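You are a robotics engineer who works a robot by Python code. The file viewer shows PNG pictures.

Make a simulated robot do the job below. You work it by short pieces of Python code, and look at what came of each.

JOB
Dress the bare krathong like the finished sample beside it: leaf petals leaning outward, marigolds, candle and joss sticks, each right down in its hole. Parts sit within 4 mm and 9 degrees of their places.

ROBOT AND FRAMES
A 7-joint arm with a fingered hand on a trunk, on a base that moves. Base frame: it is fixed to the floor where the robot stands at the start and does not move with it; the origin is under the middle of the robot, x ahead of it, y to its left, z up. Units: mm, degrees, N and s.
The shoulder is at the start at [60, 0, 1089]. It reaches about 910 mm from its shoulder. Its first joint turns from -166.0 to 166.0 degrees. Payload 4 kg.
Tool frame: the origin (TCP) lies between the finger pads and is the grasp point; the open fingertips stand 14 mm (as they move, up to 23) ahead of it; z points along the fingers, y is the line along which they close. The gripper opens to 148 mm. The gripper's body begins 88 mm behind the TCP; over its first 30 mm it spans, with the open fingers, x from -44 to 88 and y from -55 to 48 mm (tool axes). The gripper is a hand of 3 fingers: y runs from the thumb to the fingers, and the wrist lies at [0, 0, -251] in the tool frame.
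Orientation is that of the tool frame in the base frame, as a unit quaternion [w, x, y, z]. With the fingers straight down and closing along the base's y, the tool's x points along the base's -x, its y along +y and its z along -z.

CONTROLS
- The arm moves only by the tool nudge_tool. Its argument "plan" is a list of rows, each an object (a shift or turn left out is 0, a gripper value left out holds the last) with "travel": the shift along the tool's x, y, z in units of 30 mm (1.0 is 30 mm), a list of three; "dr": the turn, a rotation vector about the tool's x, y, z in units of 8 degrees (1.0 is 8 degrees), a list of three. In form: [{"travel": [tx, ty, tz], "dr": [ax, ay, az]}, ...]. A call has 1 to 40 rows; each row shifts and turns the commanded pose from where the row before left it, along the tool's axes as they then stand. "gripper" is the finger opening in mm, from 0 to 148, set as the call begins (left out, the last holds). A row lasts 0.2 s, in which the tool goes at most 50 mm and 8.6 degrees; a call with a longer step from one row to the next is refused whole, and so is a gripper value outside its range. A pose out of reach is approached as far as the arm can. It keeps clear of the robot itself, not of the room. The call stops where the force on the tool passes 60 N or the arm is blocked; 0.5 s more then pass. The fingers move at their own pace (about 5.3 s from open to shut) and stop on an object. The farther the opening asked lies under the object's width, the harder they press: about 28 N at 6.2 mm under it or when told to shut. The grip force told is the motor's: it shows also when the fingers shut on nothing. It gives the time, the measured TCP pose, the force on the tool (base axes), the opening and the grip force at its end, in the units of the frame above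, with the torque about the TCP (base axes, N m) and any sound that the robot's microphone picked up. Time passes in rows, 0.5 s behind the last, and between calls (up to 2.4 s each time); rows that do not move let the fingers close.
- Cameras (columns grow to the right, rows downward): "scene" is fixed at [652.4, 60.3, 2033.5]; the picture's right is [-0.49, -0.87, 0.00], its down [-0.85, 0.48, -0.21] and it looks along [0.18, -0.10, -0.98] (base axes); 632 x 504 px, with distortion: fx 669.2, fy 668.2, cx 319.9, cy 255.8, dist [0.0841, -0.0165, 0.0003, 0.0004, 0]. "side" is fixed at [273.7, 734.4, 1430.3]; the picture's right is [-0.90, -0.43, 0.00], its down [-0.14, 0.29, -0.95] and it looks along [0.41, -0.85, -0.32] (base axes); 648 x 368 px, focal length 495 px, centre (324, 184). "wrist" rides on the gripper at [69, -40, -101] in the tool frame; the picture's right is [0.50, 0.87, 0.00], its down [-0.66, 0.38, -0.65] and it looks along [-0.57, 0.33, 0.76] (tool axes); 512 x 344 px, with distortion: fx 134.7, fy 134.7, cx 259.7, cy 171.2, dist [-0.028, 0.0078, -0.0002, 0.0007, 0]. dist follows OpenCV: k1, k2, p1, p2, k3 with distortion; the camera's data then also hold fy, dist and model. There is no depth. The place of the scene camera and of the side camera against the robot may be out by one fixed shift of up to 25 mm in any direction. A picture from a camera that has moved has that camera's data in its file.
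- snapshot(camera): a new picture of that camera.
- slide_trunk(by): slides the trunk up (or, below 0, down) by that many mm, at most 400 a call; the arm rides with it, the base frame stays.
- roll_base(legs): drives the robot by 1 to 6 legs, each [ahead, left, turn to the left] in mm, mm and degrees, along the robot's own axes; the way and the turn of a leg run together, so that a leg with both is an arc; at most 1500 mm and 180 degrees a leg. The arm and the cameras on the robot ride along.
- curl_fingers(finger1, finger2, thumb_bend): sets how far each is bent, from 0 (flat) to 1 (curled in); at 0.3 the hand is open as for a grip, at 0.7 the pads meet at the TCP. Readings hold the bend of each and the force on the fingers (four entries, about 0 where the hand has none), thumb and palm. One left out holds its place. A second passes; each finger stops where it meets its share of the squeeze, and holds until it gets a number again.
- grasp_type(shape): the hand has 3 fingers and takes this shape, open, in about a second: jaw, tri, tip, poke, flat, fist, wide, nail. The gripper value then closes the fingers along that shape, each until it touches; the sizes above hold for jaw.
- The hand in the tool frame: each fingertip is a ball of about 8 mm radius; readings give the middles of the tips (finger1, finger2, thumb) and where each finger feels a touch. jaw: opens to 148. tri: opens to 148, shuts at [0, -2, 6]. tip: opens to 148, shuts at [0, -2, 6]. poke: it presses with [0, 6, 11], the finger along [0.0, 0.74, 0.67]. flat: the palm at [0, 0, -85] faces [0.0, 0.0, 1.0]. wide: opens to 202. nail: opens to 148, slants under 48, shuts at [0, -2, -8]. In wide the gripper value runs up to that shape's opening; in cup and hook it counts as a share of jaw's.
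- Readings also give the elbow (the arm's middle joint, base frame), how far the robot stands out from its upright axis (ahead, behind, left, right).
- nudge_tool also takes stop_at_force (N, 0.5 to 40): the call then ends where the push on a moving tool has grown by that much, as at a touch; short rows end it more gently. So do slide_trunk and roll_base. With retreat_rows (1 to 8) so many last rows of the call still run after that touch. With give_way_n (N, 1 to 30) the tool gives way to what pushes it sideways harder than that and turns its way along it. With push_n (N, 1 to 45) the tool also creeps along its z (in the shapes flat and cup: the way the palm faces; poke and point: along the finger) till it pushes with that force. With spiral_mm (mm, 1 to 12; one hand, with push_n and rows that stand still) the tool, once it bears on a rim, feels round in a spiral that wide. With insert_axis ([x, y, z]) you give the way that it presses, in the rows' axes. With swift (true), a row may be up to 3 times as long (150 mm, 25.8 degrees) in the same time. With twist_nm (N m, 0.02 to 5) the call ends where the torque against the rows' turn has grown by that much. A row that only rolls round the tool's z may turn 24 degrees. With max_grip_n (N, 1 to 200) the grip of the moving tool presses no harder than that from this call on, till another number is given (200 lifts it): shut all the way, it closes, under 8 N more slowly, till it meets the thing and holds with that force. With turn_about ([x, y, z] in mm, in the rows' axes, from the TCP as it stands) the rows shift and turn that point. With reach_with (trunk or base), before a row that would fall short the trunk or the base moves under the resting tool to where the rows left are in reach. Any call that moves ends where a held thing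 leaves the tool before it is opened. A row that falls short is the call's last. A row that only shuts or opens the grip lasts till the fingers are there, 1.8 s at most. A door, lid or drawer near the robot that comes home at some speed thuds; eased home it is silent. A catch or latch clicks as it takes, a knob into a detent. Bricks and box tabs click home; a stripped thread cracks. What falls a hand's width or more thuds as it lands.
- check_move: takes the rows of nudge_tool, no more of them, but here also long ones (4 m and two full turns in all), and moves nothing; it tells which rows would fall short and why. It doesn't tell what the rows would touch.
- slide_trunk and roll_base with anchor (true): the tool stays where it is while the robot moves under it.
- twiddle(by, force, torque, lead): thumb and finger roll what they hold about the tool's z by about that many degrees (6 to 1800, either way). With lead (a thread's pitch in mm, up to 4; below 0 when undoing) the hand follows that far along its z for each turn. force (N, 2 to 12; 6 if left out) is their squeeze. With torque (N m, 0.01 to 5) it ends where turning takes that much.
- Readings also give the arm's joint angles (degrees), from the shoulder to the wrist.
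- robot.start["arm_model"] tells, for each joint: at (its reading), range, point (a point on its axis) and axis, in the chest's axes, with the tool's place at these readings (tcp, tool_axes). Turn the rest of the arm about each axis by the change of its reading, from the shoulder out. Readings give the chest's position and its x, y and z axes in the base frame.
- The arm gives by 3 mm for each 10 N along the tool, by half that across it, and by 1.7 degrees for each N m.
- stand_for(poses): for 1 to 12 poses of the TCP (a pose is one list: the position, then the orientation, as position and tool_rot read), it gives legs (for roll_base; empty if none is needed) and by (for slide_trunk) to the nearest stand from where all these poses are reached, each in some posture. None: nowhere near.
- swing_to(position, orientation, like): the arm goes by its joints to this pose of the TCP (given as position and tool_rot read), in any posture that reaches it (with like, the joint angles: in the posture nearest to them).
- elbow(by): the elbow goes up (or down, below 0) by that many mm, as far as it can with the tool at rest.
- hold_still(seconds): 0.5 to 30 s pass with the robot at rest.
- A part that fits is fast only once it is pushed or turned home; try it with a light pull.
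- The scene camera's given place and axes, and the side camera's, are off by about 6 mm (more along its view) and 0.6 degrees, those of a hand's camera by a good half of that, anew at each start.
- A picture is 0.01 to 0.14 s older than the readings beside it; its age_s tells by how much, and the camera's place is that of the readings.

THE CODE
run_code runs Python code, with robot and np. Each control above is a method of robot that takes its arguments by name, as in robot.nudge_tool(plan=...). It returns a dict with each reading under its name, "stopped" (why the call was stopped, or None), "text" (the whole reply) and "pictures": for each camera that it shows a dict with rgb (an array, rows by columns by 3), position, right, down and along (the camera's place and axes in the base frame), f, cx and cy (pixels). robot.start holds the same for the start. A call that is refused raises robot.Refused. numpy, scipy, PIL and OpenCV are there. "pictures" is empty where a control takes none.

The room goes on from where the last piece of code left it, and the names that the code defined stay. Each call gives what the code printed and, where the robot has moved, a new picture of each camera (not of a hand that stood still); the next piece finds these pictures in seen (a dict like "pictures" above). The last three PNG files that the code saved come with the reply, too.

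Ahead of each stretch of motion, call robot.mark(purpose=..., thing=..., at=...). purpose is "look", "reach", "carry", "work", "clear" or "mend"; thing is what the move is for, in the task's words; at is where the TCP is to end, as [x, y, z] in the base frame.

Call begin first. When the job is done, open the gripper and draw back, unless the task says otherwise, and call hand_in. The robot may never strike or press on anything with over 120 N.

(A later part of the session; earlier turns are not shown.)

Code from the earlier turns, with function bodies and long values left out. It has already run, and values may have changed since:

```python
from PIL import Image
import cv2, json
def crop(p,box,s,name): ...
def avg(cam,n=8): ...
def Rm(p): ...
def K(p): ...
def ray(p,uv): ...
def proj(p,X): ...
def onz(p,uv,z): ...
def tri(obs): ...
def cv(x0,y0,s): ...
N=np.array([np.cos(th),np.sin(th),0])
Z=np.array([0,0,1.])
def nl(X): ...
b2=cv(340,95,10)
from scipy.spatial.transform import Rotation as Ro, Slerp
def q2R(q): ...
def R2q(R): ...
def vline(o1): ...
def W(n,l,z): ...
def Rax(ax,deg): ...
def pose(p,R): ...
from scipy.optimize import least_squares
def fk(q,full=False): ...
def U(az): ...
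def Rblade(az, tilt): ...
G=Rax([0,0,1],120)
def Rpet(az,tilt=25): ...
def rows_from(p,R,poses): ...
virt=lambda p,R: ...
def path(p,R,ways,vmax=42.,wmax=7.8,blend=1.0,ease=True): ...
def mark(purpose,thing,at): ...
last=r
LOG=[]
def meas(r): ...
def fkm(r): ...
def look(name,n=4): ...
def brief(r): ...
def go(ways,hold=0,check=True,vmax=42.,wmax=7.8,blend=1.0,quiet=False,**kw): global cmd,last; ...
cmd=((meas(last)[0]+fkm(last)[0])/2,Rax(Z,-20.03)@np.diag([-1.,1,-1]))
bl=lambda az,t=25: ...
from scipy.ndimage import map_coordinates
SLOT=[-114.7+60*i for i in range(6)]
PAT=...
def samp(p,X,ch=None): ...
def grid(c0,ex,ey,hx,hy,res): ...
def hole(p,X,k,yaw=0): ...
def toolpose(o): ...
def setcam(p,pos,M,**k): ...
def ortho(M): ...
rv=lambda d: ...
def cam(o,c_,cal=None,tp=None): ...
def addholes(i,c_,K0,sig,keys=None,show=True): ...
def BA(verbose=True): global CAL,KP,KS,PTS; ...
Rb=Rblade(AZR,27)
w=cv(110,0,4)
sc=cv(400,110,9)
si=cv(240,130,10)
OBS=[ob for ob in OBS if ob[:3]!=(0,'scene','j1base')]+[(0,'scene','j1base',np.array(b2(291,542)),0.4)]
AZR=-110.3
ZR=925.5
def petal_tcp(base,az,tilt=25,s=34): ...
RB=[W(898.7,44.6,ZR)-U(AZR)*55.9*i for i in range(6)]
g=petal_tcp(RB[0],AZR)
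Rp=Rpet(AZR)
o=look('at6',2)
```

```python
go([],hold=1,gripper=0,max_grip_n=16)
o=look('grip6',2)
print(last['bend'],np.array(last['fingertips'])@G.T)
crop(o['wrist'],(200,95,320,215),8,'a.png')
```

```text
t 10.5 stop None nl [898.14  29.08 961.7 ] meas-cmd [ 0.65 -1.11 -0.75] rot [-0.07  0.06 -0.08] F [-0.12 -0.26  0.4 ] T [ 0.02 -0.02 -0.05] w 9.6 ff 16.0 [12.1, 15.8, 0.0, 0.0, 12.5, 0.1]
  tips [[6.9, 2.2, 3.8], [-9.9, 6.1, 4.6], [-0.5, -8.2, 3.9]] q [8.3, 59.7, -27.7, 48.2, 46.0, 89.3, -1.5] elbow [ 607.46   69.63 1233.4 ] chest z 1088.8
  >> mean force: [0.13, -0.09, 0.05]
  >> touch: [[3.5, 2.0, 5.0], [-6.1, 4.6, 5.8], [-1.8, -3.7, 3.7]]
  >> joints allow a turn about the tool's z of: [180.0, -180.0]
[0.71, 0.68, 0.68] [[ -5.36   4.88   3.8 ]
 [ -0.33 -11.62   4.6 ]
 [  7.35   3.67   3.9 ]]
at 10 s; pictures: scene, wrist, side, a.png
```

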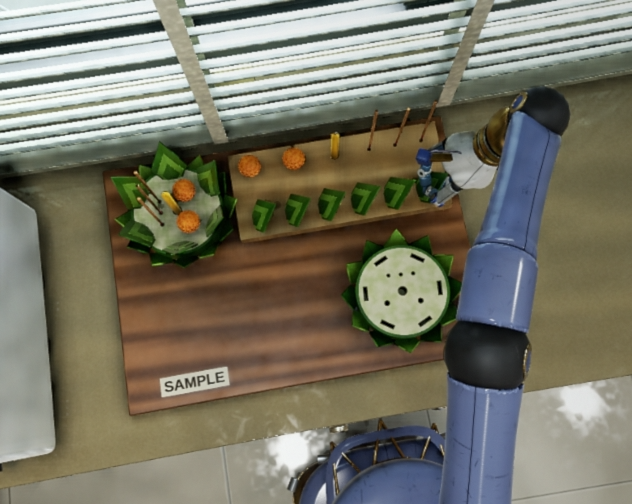

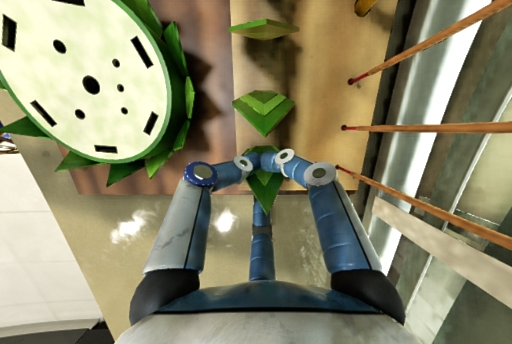

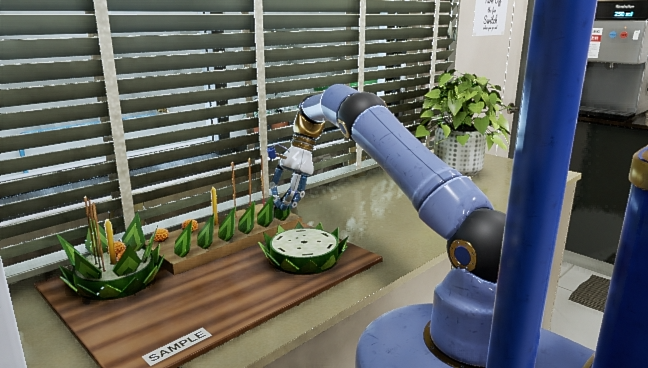

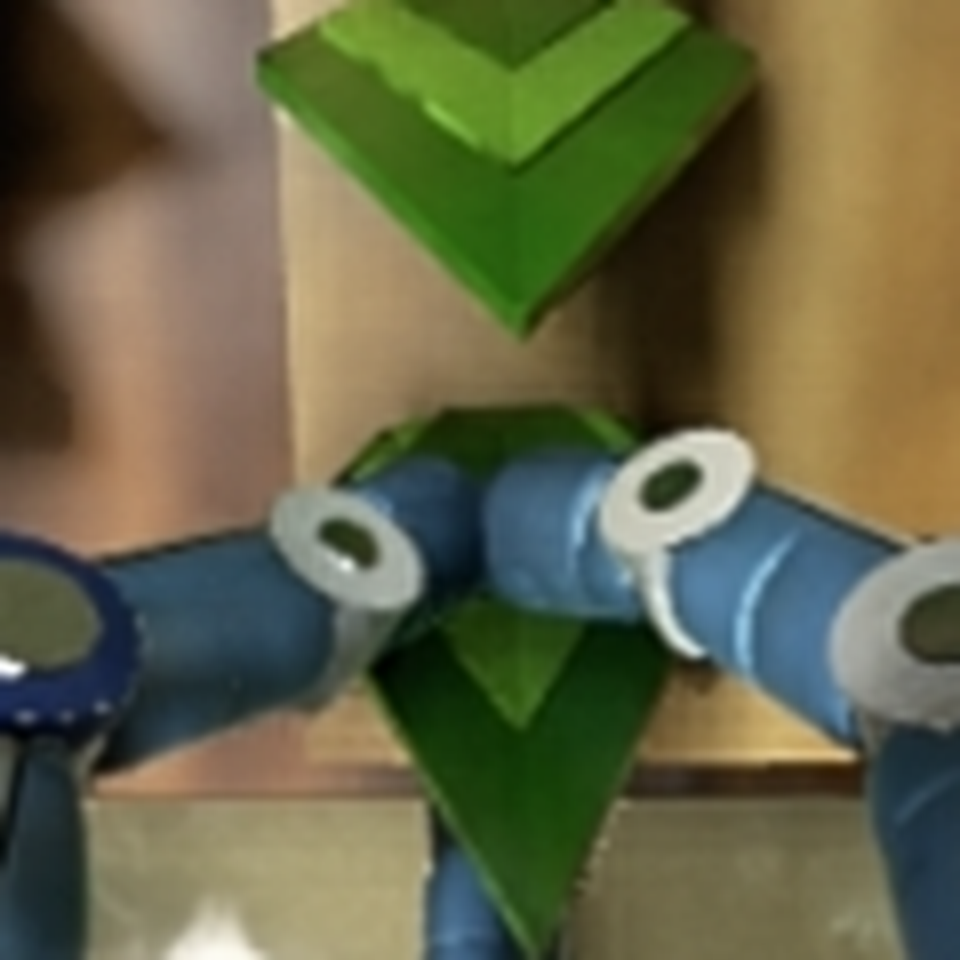

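```python
mark('carry','leaf petal',petal_tcp(PTS['s0'],SLOT[0]))
go([(cmd[0]+Z*50,cmd[1])],vmax=10,stop_at_force=8)
o=look('lift6',4)
print(np.array(last['fingertips'])@G.T)
def around(o,c_,X,h,s,name):
    u=proj(cam(o,c_),X);x0,y0=int(u[0])-h,int(u[1])-h;crop(o[c_],(x0,y0,x0+2*h,y0+2*h),s,name);print(name,c_,(x0,y0,s));return cv(x0,y0,s)
w=around(o,'wrist',cmd[0],60,8,'a.png');si=around(o,'side',cmd[0]-Z*15,35,14,'b.png');sc=around(o,'scene',cmd[0]-Z*15,35,14,'c.png')
```

```text
t 12.9 stop None nl [ 897.99   28.6  1013.6 ] meas-cmd [ 0.5  -1.59  1.15] rot [-0.18  0.03 -0.09] F [-0.71  0.81  0.2 ] T [0.01 0.03 0.03] w 9.0 ff 16.3 [13.8, 18.3, 0.0, 0.1, 12.0, 0.0]
  tips [[6.4, 3.0, 4.0], [-11.5, 5.6, 5.2], [-0.5, -8.2, 3.9]] q [9.8, 58.3, -27.3, 41.1, 45.2, 95.8, 2.8] elbow [ 603.1    65.44 1240.  ] chest z 1088.8
  >> touch: [[1.5, 3.3, 5.4], [-7.4, 4.1, 6.5], [-2.5, -3.9, 3.9]]
  >> joints allow a turn about the tool's z of: [170.0, -180.0]
[[ -5.8    4.04   4.  ]
 [  0.9  -12.76   5.2 ]
 [  7.35   3.67   3.9 ]]
a.png wrist (201, 107, 8)
b.png side (248, 156, 14)
c.png scene (399, 142, 14)
at 13 s; pictures: scene, wrist, side, a.png, b.png, c.png
```

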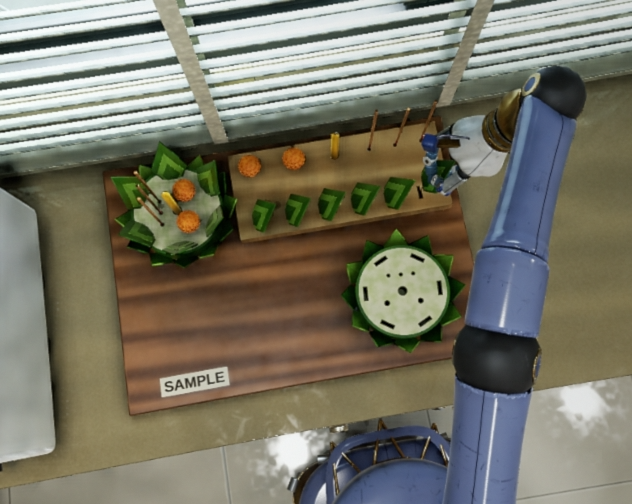

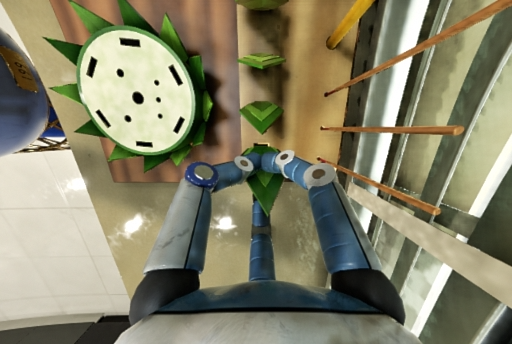

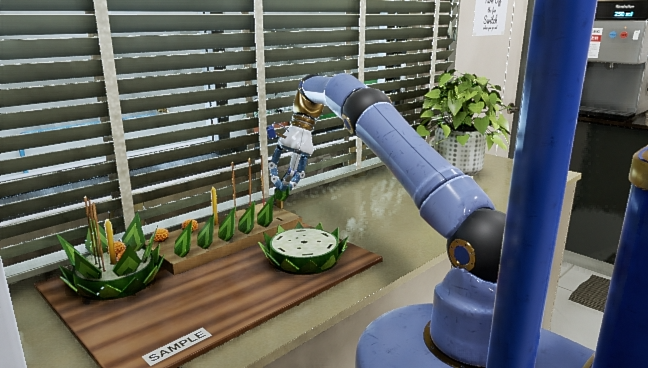

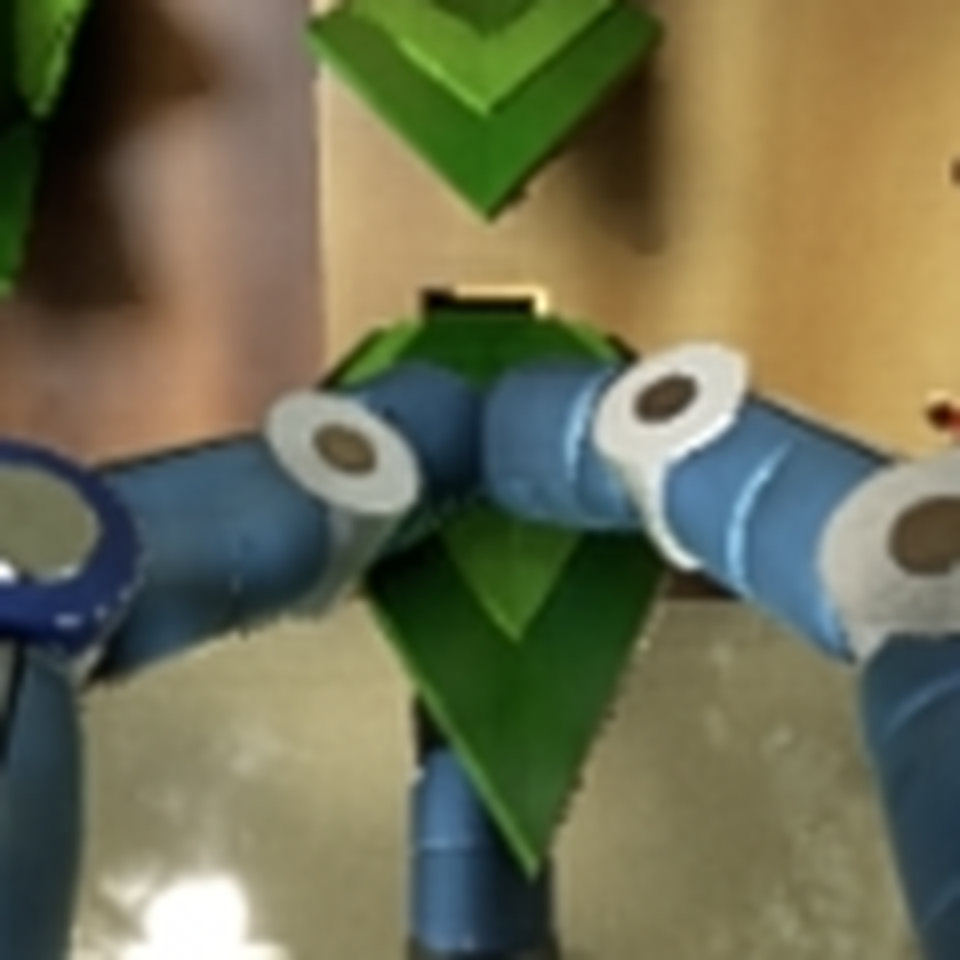

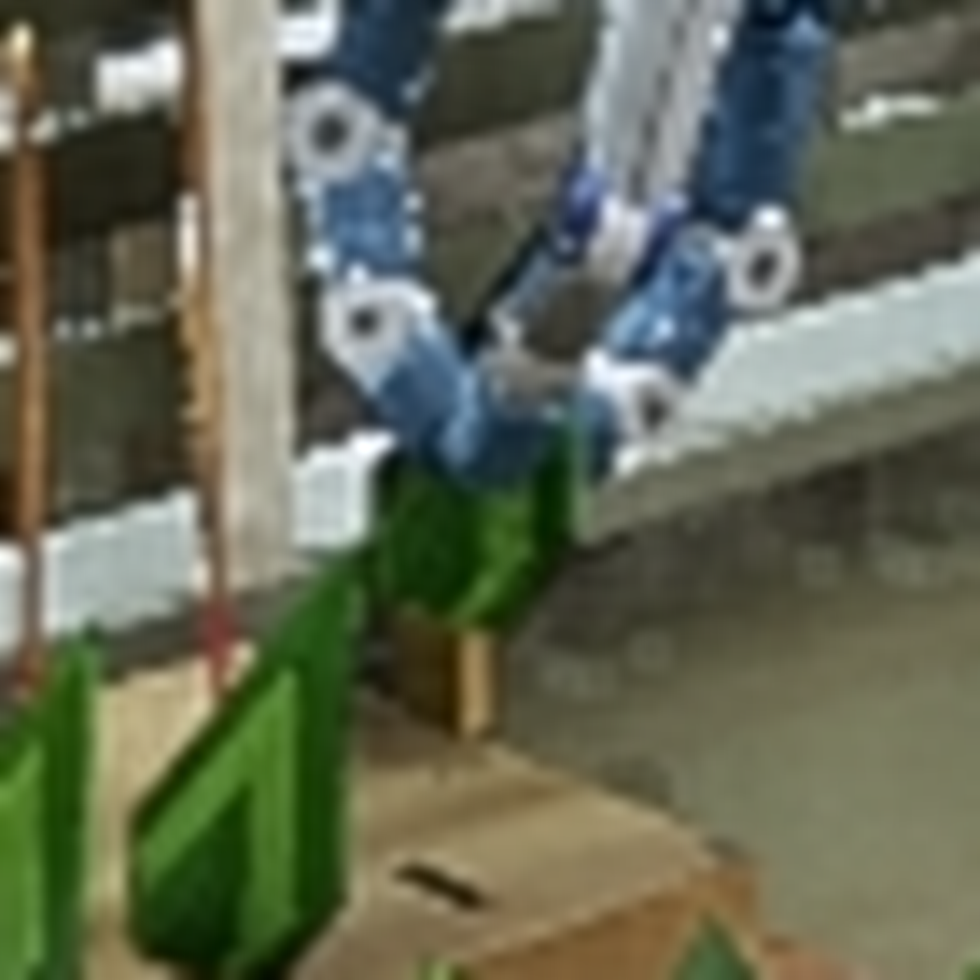

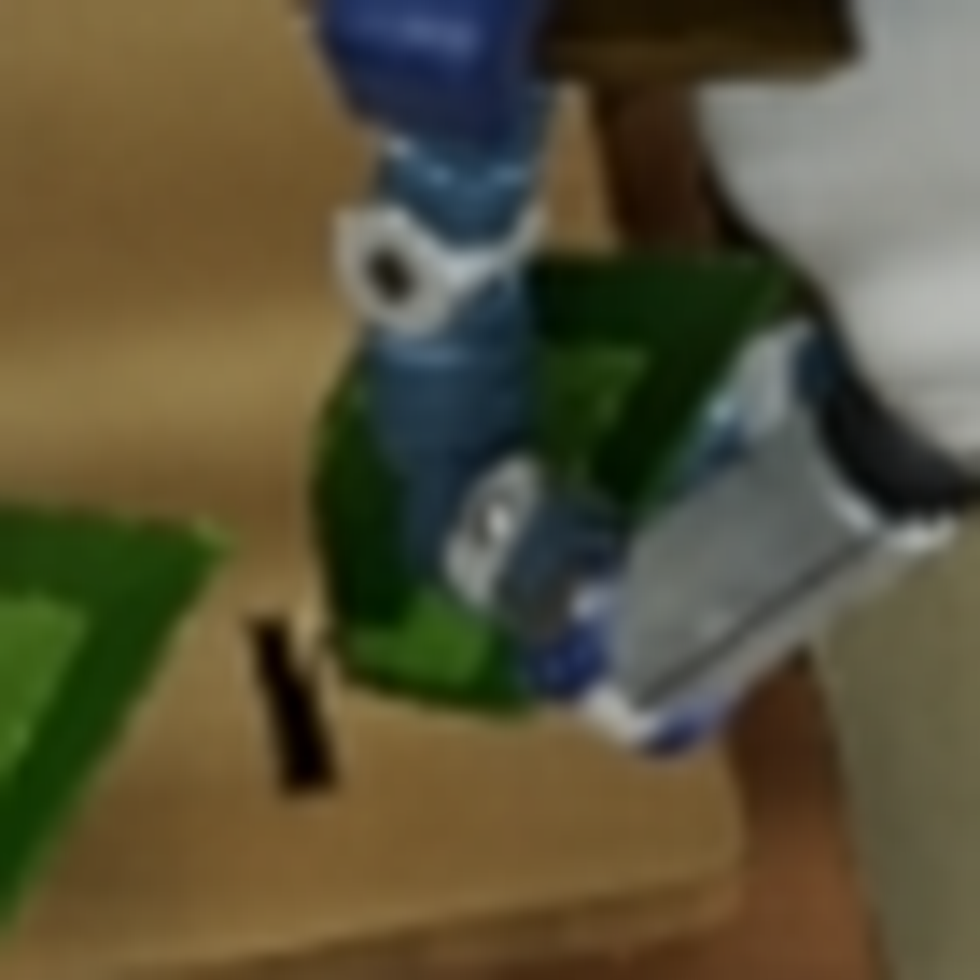

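```python
from scipy.spatial import ConvexHull
def pverts(sh):
    w0,s0,t0,w1,s1,t1,w2,s2,t2,s3=sh;V=[]
    for w_,s_,t_ in ((w0,s0,t0),(w1,s1,t1),(w2,s2,t2),(0.01,s3,t2)):
        for sx in (1,-1):
            for sy in (1,-1):V.append([sx*w_,sy*t_,-s_])
    return np.array(V)      # in blade frame (Rblade), origin at the tab's top
def pix(p,uv):
    uv=np.asarray(uv)-0.5;return np.stack([map_coordinates(p['rgbf'][...,c_],[uv[...,1],uv[...,0]],order=1,mode='nearest') for c_ in range(3)],-1)
isgreen=lambda c_:(c_[1]>1.15*c_[0]+2)&(c_[1]>1.4*c_[2])
isfinger=lambda c_:(c_[2]>c_[0]*1.05+3)
def edges(p,uv,rng=3.,step=1.,inside=isgreen):
    h=uv[ConvexHull(uv).vertices];out=[];ts=np.arange(-rng,rng+.01,.1)
    for a_,b_ in zip(h,np.roll(h,-1,0)):
        l=np.linalg.norm(b_-a_)
        if l<3.5:continue
        d=(b_-a_)/l;n=np.array([d[1],-d[0]])
        for t in np.arange(1.2,l-1.2,step):
            q=a_+d*t;col=pix(p,q+ts[:,None]*n);gi=np.array([inside(c_) for c_ in col])
            if not gi[:6].all() or gi[-6:].any():continue
            j=np.where(gi)[0][-1];t2=ts[j]+np.arange(-1.5,1.51,.1);col=pix(p,q+t2[:,None]*n);ci,co=col[0],col[-1]
            if isfinger(co) or np.linalg.norm(co-ci)<35:continue
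            f=np.clip((col-ci)@(co-ci)/((co-ci)@(co-ci)),0,1);out.append(q+n*(t2[-1]-np.trapezoid(f,t2)))
    return np.array(out).reshape(-1,2)
def sdist(uv,E):
    eq=ConvexHull(uv).equations;return (E@eq[:,:2].T+eq[:,2]).max(1) if len(E) else np.zeros(0)
SH=np.array([10,0,3.,21,9,2.8,29,23,2,81]);
views=[cam(LOG[0],'scene'),cam(LOG[2],'wrist'),cam(LOG[3],'wrist')]
addholes(4,'wrist',KP,0.2,show=False);addholes(5,'wrist',KP,0.15,show=False)
def blob(p,X,k='j'):
    h=hole(p,X,k);return proj(p,h[0])
rs=hole(cam(LOG[5],'scene'),RB[0],'s0',yaw=4);print('rack slot',nl(rs[0]),rs[1:])
BA(False)
views=[cam(LOG[0],'scene'),cam(LOG[0],'side'),cam(LOG[2],'wrist'),cam(LOG[3],'wrist'),cam(LOG[4],'wrist')]
x=np.r_[SH,np.ravel([[*(RB[i]+U(AZR))[:2],AZR,30,0] for i in range(6)])]
def rackpose(x,i):
    y=x[10+5*i:15+5*i];return np.r_[y[:2],ZR],Rax(U(y[2]),y[4])@Rblade(y[2],y[3])
def PV(x,i): b_,R=rackpose(x,i);return b_+pverts(x[:10])@R.T
use=[(v,i) for v in range(5) for i in range(6) if not(v>=3 and i>2) and not(v==2 and i==0)]
for it in range(3):
    E={(v,i):edges(views[v],proj(views[v],PV(x,i))) for v,i in use}
    s=least_squares(lambda x:np.concatenate([sdist(proj(views[v],PV(x,i)),E[v,i])*(0.3 if v==1 else 1) for v,i in use]+[(x[:10]-SH)*.1]),x,loss='soft_l1',f_scale=.3);x=s.x
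    print(len(s.fun),np.sqrt((s.fun**2).mean()),x[:10])
for i in range(6):print(nl(rackpose(x,i)[0]),x[12+5*i:15+5*i])
XR=x.copy()
def overlay(p,polys,center,h,s,name,pts=None):
    u=proj(p,center);x0,y0=int(u[0])-h,int(u[1])-h
    im=np.array(Image.fromarray(p['rgb']).crop((x0,y0,x0+2*h,y0+2*h)).resize((2*h*s,2*h*s),Image.BICUBIC))
    for V,col in polys:
        uv=proj(p,V);uv=uv[ConvexHull(uv).vertices] if len(uv)>2 else uv
        cv2.polylines(im,[((uv-[x0,y0])*s).round().astype(np.int32)],True,col,1,cv2.LINE_AA)
    if pts is not None:
        for q in pts:cv2.circle(im,tuple(int(v) for v in ((q-[x0,y0])*s).round()),2,(255,255,0),-1)
    if name:Image.fromarray(im).save(name)
    return im
overlay(views[3],[(PV(x,i),(255,0,0)) for i in range(3)],RB[1],60,8,'a.png',np.vstack([E[3,i] for i in range(3)]))
overlay(views[0],[(PV(x,i),(255,0,0)) for i in range(3)],RB[1],60,8,'b.png',np.vstack([E[0,i] for i in range(3)]));
```

```text
code12:19: RuntimeWarning: divide by zero encountered in divide
  bg=np.percentile(v,75);w=np.clip((bg*0.9-v)/(bg*0.55),0,1)
code12:19: RuntimeWarning: invalid value encountered in divide
  bg=np.percentile(v,75);w=np.clip((bg*0.9-v)/(bg*0.55),0,1)
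rack slot [901.23  41.76 925.5 ] (np.float64(225.5506508742879), np.float64(0.04028606620253263))
{'scene': array([ -7.96,  -7.8 , -25.42,  -0.26,   0.28,   0.34]), 'side': array([ -9.84,  -4.05, -15.43,  -0.17,  -0.15,  -0.14]), 'wrist': array([-1.66, -1.5 ,  6.31, -0.06, -0.09,  0.27,  0.2 ,  0.05,  0.15])} 
K [737.2  107.55 939.31] -0.3502985515788045 0.9961903566512952 sd [0.63 0.65 0.8  0.09 0.08 0.14 0.3  0.29 0.27 0.59 0.6  0.8  0.16 0.  ]
1288 0.3877980477346716 [ 7.16 -0.69  4.48 19.38  2.18  1.82 28.38 22.05  0.9  81.56]
1281 0.40287137923112326 [ 6.53 -0.33  4.43 19.11  1.65  1.64 28.48 22.17  0.87 81.65]
1309 0.4091765977808115 [ 6.3  -0.34  4.52 19.    1.41  1.67 28.49 22.01  0.89 81.69]
[898.48  42.61 925.5 ] [-109.63   28.48   -0.21]
[898.74  98.18 925.5 ] [-109.12   28.38    0.04]
[899.75 154.69 925.5 ] [-110.16   28.86   -0.15]
[899.87 210.38 925.5 ] [-109.48   28.18    0.12]
[900.7  266.63 925.5 ] [-110.17   29.09    0.14]
[901.83 322.38 925.5 ] [-110.34   28.95    0.62]
at 13 s; pictures: a.png, b.png
```

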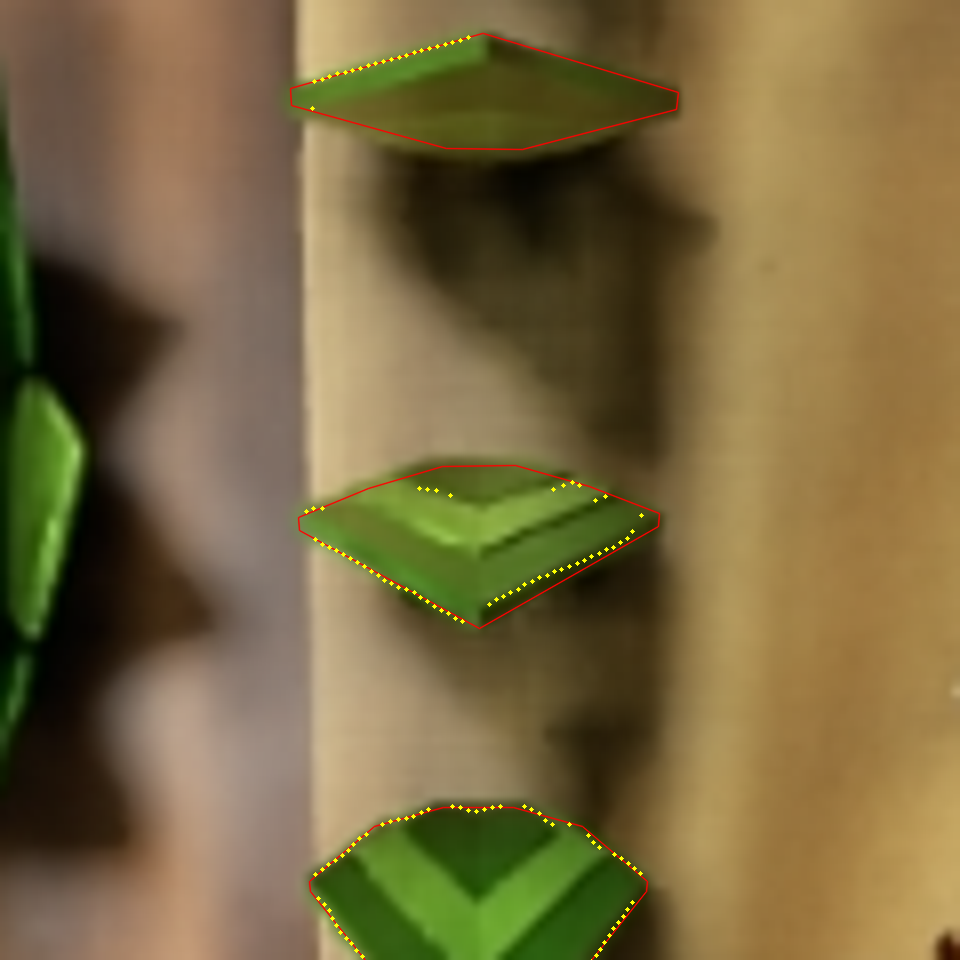

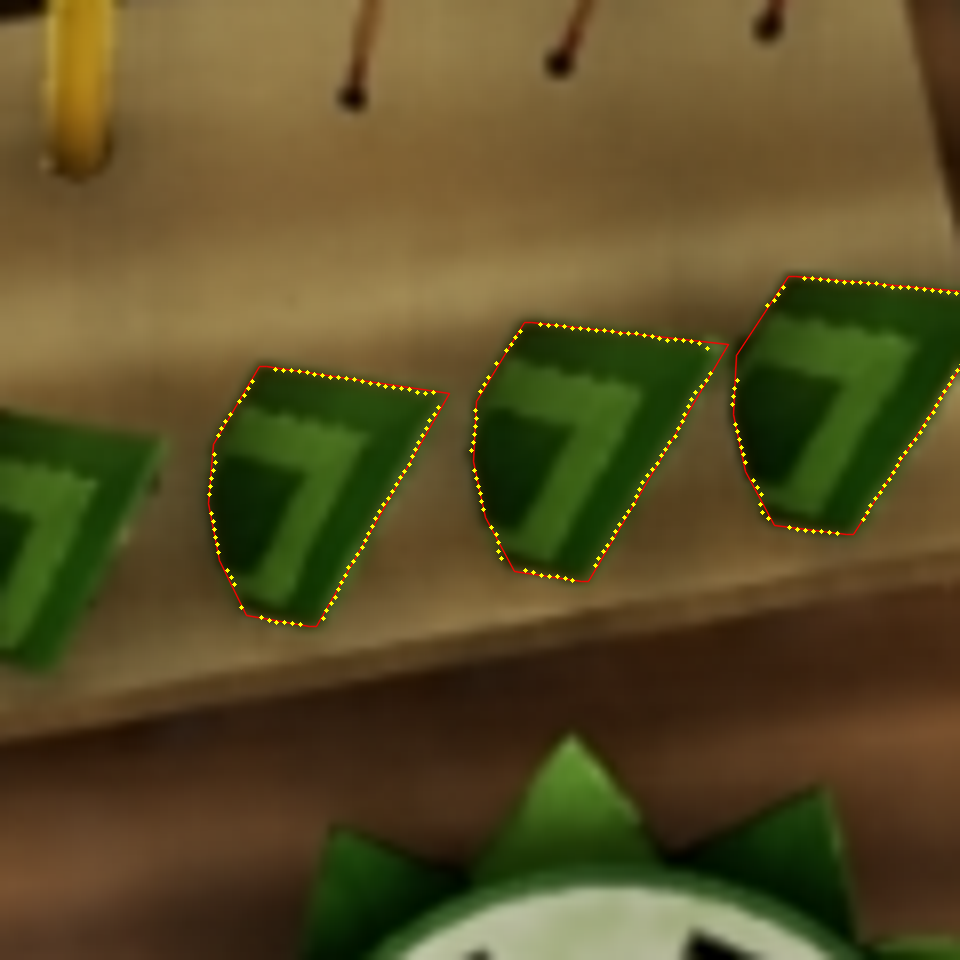

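```python
SHP=XR[:10];PVX=pverts(SHP)
print('rack slot',nl(onz(cam(LOG[5],'scene'),sc(290,707),ZR)),nl(onz(cam(LOG[5],'wrist'),w(482,290),ZR)))
NOM=25.
TABD=Rblade(0,NOM).T@(-Z)     # tab direction in the blade frame
TABV=np.array([[sx*10.5,0,0]+sy*2.5*np.cross([1,0,0],TABD)+TABD*d for sx in(1,-1) for sy in (1,-1) for d in (0,20)])
def fitpetal(o,b0,R0_,cams=('wrist','scene','side'),sz=1.5,wt={'wrist':1,'scene':.3,'side':.15},sp=3.,sr=4.):
    ps={c_:cam(o,c_) for c_ in cams};x=np.zeros(6+2*len(cams))
    V=lambda x:b0+x[:3]+PVX@(rv(x[3:6])@R0_).T
    for rng in (4.5,3,2.5):
        E={c_:edges(ps[c_],proj(ps[c_],V(x))+x[6+2*j:8+2*j],rng) for j,c_ in enumerate(cams)}
        s=least_squares(lambda x:np.concatenate([sdist(proj(ps[c_],V(x))+x[6+2*j:8+2*j],E[c_])*wt[c_] for j,c_ in enumerate(cams)]+[x[:2]/sp*.5,x[2:3]/sz,x[3:6]/sr*.5]+[x[6+2*j:8+2*j]*(50 if c_=='wrist' else 1.5) for j,c_ in enumerate(cams)]),x,loss='soft_l1',f_scale=.4);x=s.x
    print('fit',{c_:len(e) for c_,e in E.items()},'rms %.2f'%np.sqrt((s.fun**2).mean()),x)
    return b0+x[:3],rv(x[3:6])@R0_,E
def pdesc(b_,R,az):
    d=np.degrees(Ro.from_matrix(R@Rblade(az,NOM).T).as_rotvec());return 'base %s  tilt+ %.1f roll %.1f yaw %.1f'%(nl(b_),d@np.cross(Z,U(az)),d@U(az),d[2])
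def show3(o,polys,center,name='a.png',E=None,h=(45,32,32)):
    ims=[cv2.resize(overlay(cam(o,c_),polys,center,hh,int(np.ceil(300/hh)),None,None if E is None else E.get(c_)),(600,600),interpolation=cv2.INTER_AREA) for c_,hh in zip(('wrist','scene','side'),h)]
    Image.fromarray(np.hstack(ims)).save(name)
o=LOG[6];print([l['name'] for l in LOG])
addholes(6,'wrist',KP,0.15,show=False);BA(False)
print('rack slot',nl(onz(cam(o,'scene'),sc(290,707),ZR)),nl(onz(cam(o,'wrist'),w(482,290),ZR)))
b0,Rr=rackpose(XR,0)
for i in (4,5):
    b_,R_,E=fitpetal(LOG[i],b0,Rr);print(pdesc(b_,R_,AZR),nl(LOG[i]['tp'][0]))
b_,R_,E=fitpetal(o,b_+Z*50.5,R_);print(pdesc(b_,R_,AZR),nl(o['tp'][0]))
show3(o,[(b_+PVX@R_.T,(255,0,0)),(b_+TABV@R_.T,(0,255,255))],b_+Z*20,E=E)
```

```text
rack slot [898.01  42.62 925.5 ] [896.97  50.28 925.5 ]
['start', 'base', 'mid1', 'pre6', 'at6', 'grip6', 'lift6']
{'scene': array([ -7.74,  -7.95, -25.68,  -0.27,   0.26,   0.35]), 'side': array([ -9.64,  -4.16, -15.47,  -0.17,  -0.16,  -0.13]), 'wrist': array([-1.66, -1.47,  6.32, -0.08, -0.09,  0.26,  0.19,  0.06,  0.13])} 
K [737.17 107.46 939.25] -0.3590208831266679 0.9959350782987113 sd [0.63 0.65 0.8  0.09 0.07 0.14 0.29 0.29 0.27 0.58 0.59 0.8  0.15 0.  ]
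rack slot [897.91  42.53 925.5 ] [898.52  45.63 925.5 ]
fit {'wrist': 99, 'scene': 42, 'side': 11} rms 0.45 [ 0.62 -0.12 -0.93  1.78 -2.02  0.83  0.   -0.    0.08  0.   -0.02 -0.03]
base [899.1   42.7  924.57]  tilt+ 5.8 roll 1.0 yaw 1.5 [897.11  29.34 961.54]
fit {'wrist': 88, 'scene': 43, 'side': 13} rms 0.53 [ 0.4   0.36 -0.35 -0.98  0.14  2.14 -0.   -0.    0.07 -0.04 -0.05 -0.02]
base [898.73  43.08 925.15]  tilt+ 2.5 roll -0.1 yaw 2.8 [897.01  29.47 961.14]
fit {'wrist': 99, 'scene': 41, 'side': 16} rms 0.69 [ 0.33 -1.18 -0.39  4.76  1.9  -4.84 -0.   -0.   -0.04 -0.19 -0.05  0.  ]
base [899.43  42.08 975.26]  tilt+ 6.4 roll -3.3 yaw -2.1 [ 898.04   28.63 1012.79]
at 13 s; pictures: a.png
```

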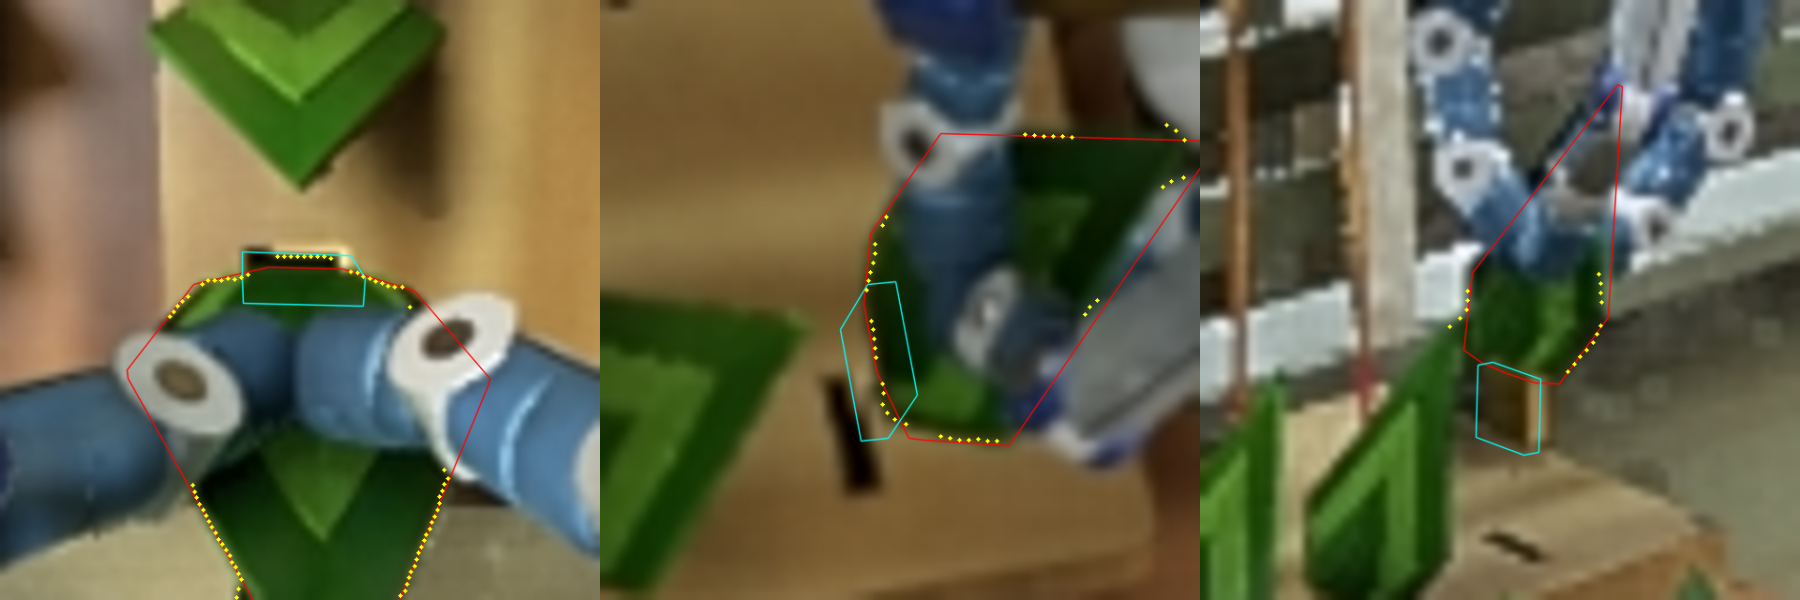

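```python
TAB0=Rblade(0,NOM).T@(U(0)*1.1);TABD=Rblade(0,NOM+0.7).T@(-Z);TL=19.
TABV=np.array([TAB0+[sx*10.5,0,0]+sy*2.4*np.cross([1,0,0],TABD)+TABD*d for sx in(1,-1) for sy in (1,-1) for d in (0,TL)])
def slotpose(i,h=0):
    az=SLOT[i]+KS[0];R=Rblade(az,NOM+0.7);return PTS['s%d'%i]+Z*h-R@TAB0,R
def inhand(o,b_,R_): p,R=o['tp'];return R.T@(b_-p),R.T@R_
def tool_for(ih,b_,R_): R=R_@ih[1].T;return b_-R@ih[0],R
R_=Rax(Z,1.0)@Rax(U(AZR),0.5)@R_
ih=inhand(o,b_,R_)
tp_=tool_for(ih,*slotpose(0,TL+7))
print(nl(tp_[0]))
Rm_=Slerp([0,1],Ro.from_matrix([cmd[1],tp_[1]]))
go([(cmd[0]*.7+tp_[0]*.3+Z*10,Rm_(.3).as_matrix()),(tp_[0]+Z*12+N*10,tp_[1]),(tp_[0],tp_[1],15)],vmax=35)
def locate(o,keys=None,K=None,verbose=True):
    """refine this view's tool pose on the krathong's holes"""
    tp0=toolpose(o);tp=tp0
    for it in range(2):
        p=cam(o,'wrist',tp=tp);obs=[]
        for k in keys or PAT:
            u=proj(p,PTS[k])
            if not(12<u[0]<500 and 12<u[1]<330):continue
            with np.errstate(all='ignore'): h=hole(p,PTS[k],k)
            A={'s':165,'c':180,'j':32,'m':66}[k[0]]
            if h and h[2]<0.03 and abs(h[1]/A-1)<0.2 and np.linalg.norm(h[0]-PTS[k])<4:obs.append((k,proj(p,h[0])))
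        if len(obs)<2:
            print('locate: too few');o['tp']=tp0;return
        f=lambda x:(tp0[0]+x[:3],rv(x[3:])@tp0[1])
        s=least_squares(lambda x:np.r_[((proj(cam(o,'wrist',tp=f(x)),[PTS[k] for k,_ in obs])-np.array([u for _,u in obs]))/.15).ravel(),x/[1,1,.6,.07,.07,.15]],np.zeros(6),loss='soft_l1');tp=f(s.x)
    o['tp']=tp
    if verbose:print('locate',[k for k,_ in obs],'rms %.2f'%np.sqrt((s.fun**2).mean()),nl(s.x[:3]),s.x[3:],'tp-cmd',nl(tp[0]-o['cmd'][0]))
def petal_check(o,ih,i,**k):
    p,R=o['tp'];b_,R_,E=fitpetal(o,p+R@ih[0],R@ih[1],**k);az=SLOT[i]+KS[0]
    tb=b_+R_@(TAB0+TABD*TL)-PTS['s%d'%i]
    print(pdesc(b_,R_,az),'| tab bottom out %.2f along %.2f up %.2f'%(tb@U(az),tb@U(az+90),tb[2]))
    show3(o,[(b_+PVX@R_.T,(255,0,0)),(b_+TABV@R_.T,(0,255,255))],b_+Z*10,E=E,h=(45,26,26))
    return b_,R_
o=look('hov0');locate(o);b_,R_=petal_check(o,ih,0)
show3(o,[],b_,'b.png',h=(30,22,22))
```

```text
[ 727.55   39.58 1003.84]
t 14.8 stop None nl [ 729.29   38.   1004.8 ] meas-cmd [ 1.73 -1.58  0.96] rot [-0.1   0.03  0.03] F [ 0.68 -0.72  0.4 ] T [-0.03 -0.01 -0.01] w 8.5 ff 16.1 [12.1, 18.0, 0.1, 0.0, 12.7, 0.0]
  tips [[6.4, 3.0, 4.0], [-11.5, 5.6, 5.2], [-0.5, -8.2, 3.9]] q [-5.1, 24.1, -35.7, 103.4, 35.4, 67.4, -12.6] elbow [ 477.16  124.14 1383.1 ] chest z 1088.4
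  >> touch: [[1.4, 3.1, 5.8], [-7.0, 3.9, 6.4], [-3.1, -3.8, 4.1]]
  >> joints allow a turn about the tool's z of: [210.0, -170.0]
locate ['candle', 'jL', 'jM', 'jR', 'mL', 'mR', 's1', 's2', 's3', 's4', 's5'] rms 0.70 [ 0.45 -0.06 -0.11] [-0.01  0.01 -0.03] tp-cmd [ 1.9  -1.66  0.56]
fit {'wrist': 88, 'scene': 17, 'side': 17} rms 0.50 [ 3.02  2.94  2.11 -0.29 -5.    5.24  0.    0.   -0.57  0.05  0.01 -0.01]
base [735.16  51.08 967.94]  tilt+ 2.5 roll 4.6 yaw 5.3 | tab bottom out -3.14 along 5.18 up 9.72
at 15 s; pictures: scene, wrist, side, a.png, b.png
```

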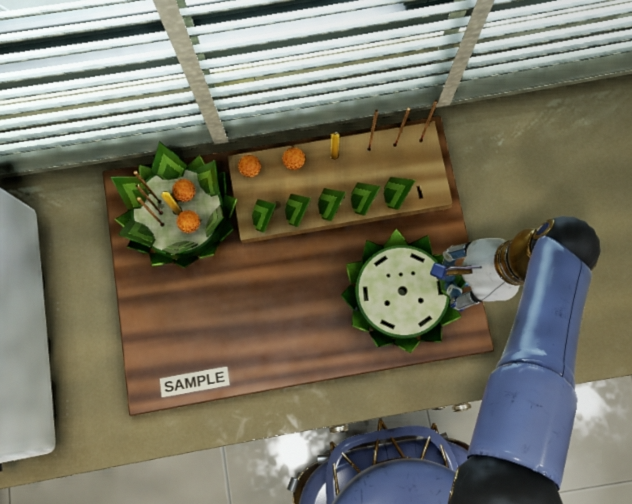

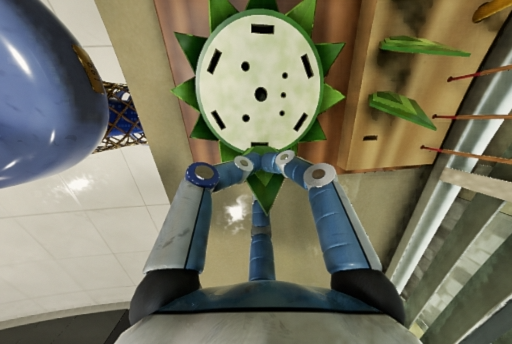

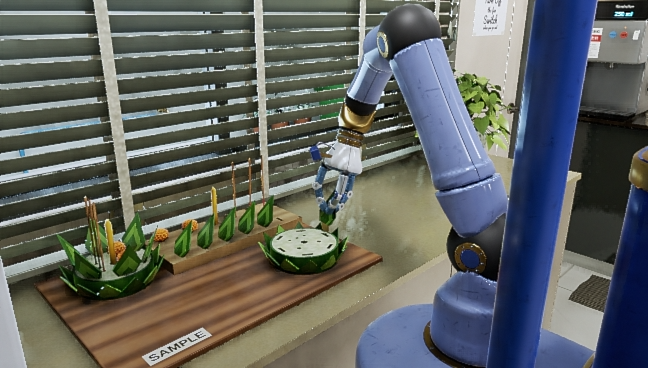

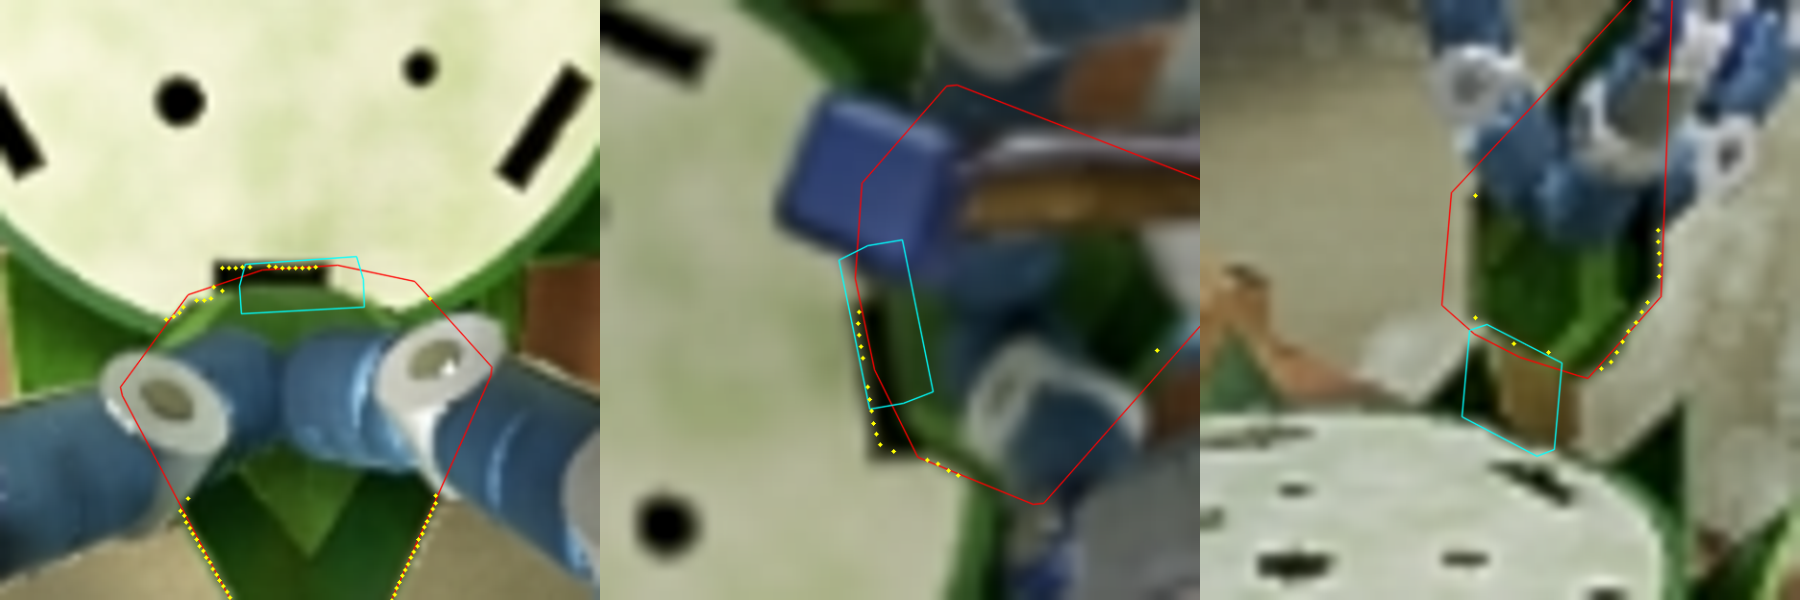

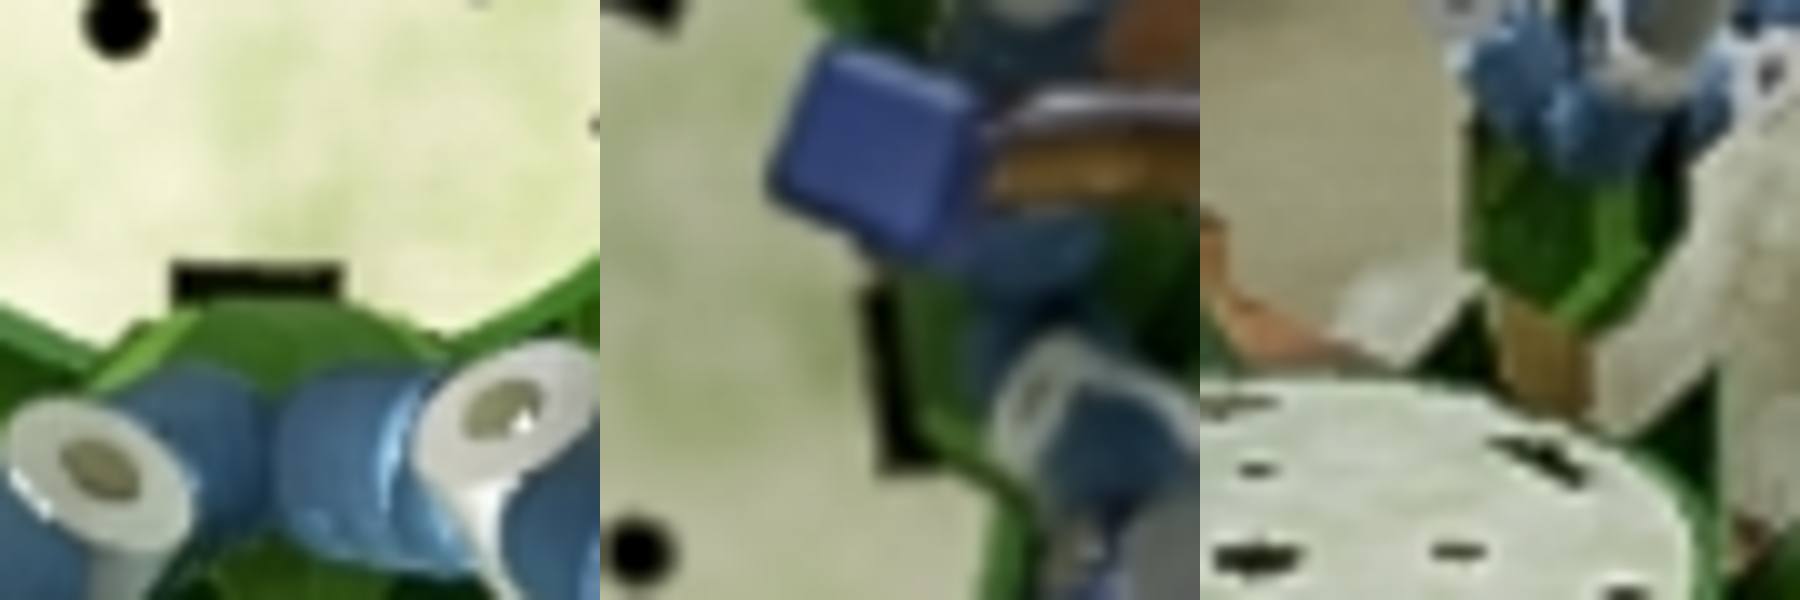

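```python
print(o['wrist']['rgb'][139:153,259]); print(o['wrist']['rgb'][190,255:280:2])
isgreen=lambda c_:(c_[1]>1.15*c_[0]+2)&(c_[1]>1.3*c_[2])&(c_[1]-c_[0]>9)&(c_[1]>24)
edges.__defaults__=(3.,1.,isgreen)
b_,R_=rackpose(XR,0)
for i in (4,5):
    b_,R_,E=fitpetal(LOG[i],b0,Rr);print(pdesc(b_,R_,AZR))
b_,R_,E=fitpetal(LOG[6],b_+Z*51.5,R_);print(pdesc(b_,R_,AZR))
ih=inhand(LOG[6],b_,R_)
b_,R_=petal_check(o,ih,0)
```

```text
[[212 221 170]
 [214 222 173]
 [204 212 169]
 [106 112  79]
 [ 29  33  10]
 [  8  16   0]
 [ 32  50  14]
 [ 76 106  53]
 [ 68 106  42]
 [ 61 102  35]
 [ 58 100  32]
 [ 58 100  32]
 [ 54  96  30]
 [ 51  92  32]]
[[ 34  67  12]
 [ 38  68  12]
 [ 38  67  12]
 [ 38  65  11]
 [ 35  62   9]
 [ 36  67  14]
 [ 35  71  17]
 [ 34  72  20]
 [ 34  73  23]
 [ 34  72  26]
 [ 38  74  28]
 [ 44  74  26]
 [124 132  86]]
fit {'wrist': 88, 'scene': 32, 'side': 2} rms 0.35 [ 0.59 -0.3  -1.05  1.47 -2.13  1.08  0.   -0.    0.06  0.07  0.   -0.  ]
base [899.13  42.51 924.45]  tilt+ 5.6 roll 1.2 yaw 1.8
fit {'wrist': 89, 'scene': 25, 'side': 12} rms 0.63 [ 0.13  0.36 -0.35 -0.92  0.36  2.16 -0.   -0.   -0.   -0.05 -0.05 -0.02]
base [898.48  42.99 925.15]  tilt+ 2.5 roll -0.3 yaw 2.8
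fit {'wrist': 96, 'scene': 46, 'side': 15} rms 0.60 [ 0.37 -1.14 -0.49  3.18  1.99 -4.35 -0.   -0.   -0.04 -0.18 -0.01  0.01]
base [899.21  42.03 976.15]  tilt+ 4.9 roll -3.1 yaw -1.6
fit {'wrist': 92, 'scene': 9, 'side': 21} rms 0.24 [ 0.73 -0.12  0.14 -1.34  0.14 -1.46  0.    0.   -0.04  0.01  0.01 -0.01]
base [733.76  47.5  966.85]  tilt+ -2.1 roll 0.3 yaw -2.0 | tab bottom out 2.17 along 2.54 up 8.66
at 15 s; pictures: a.png
```

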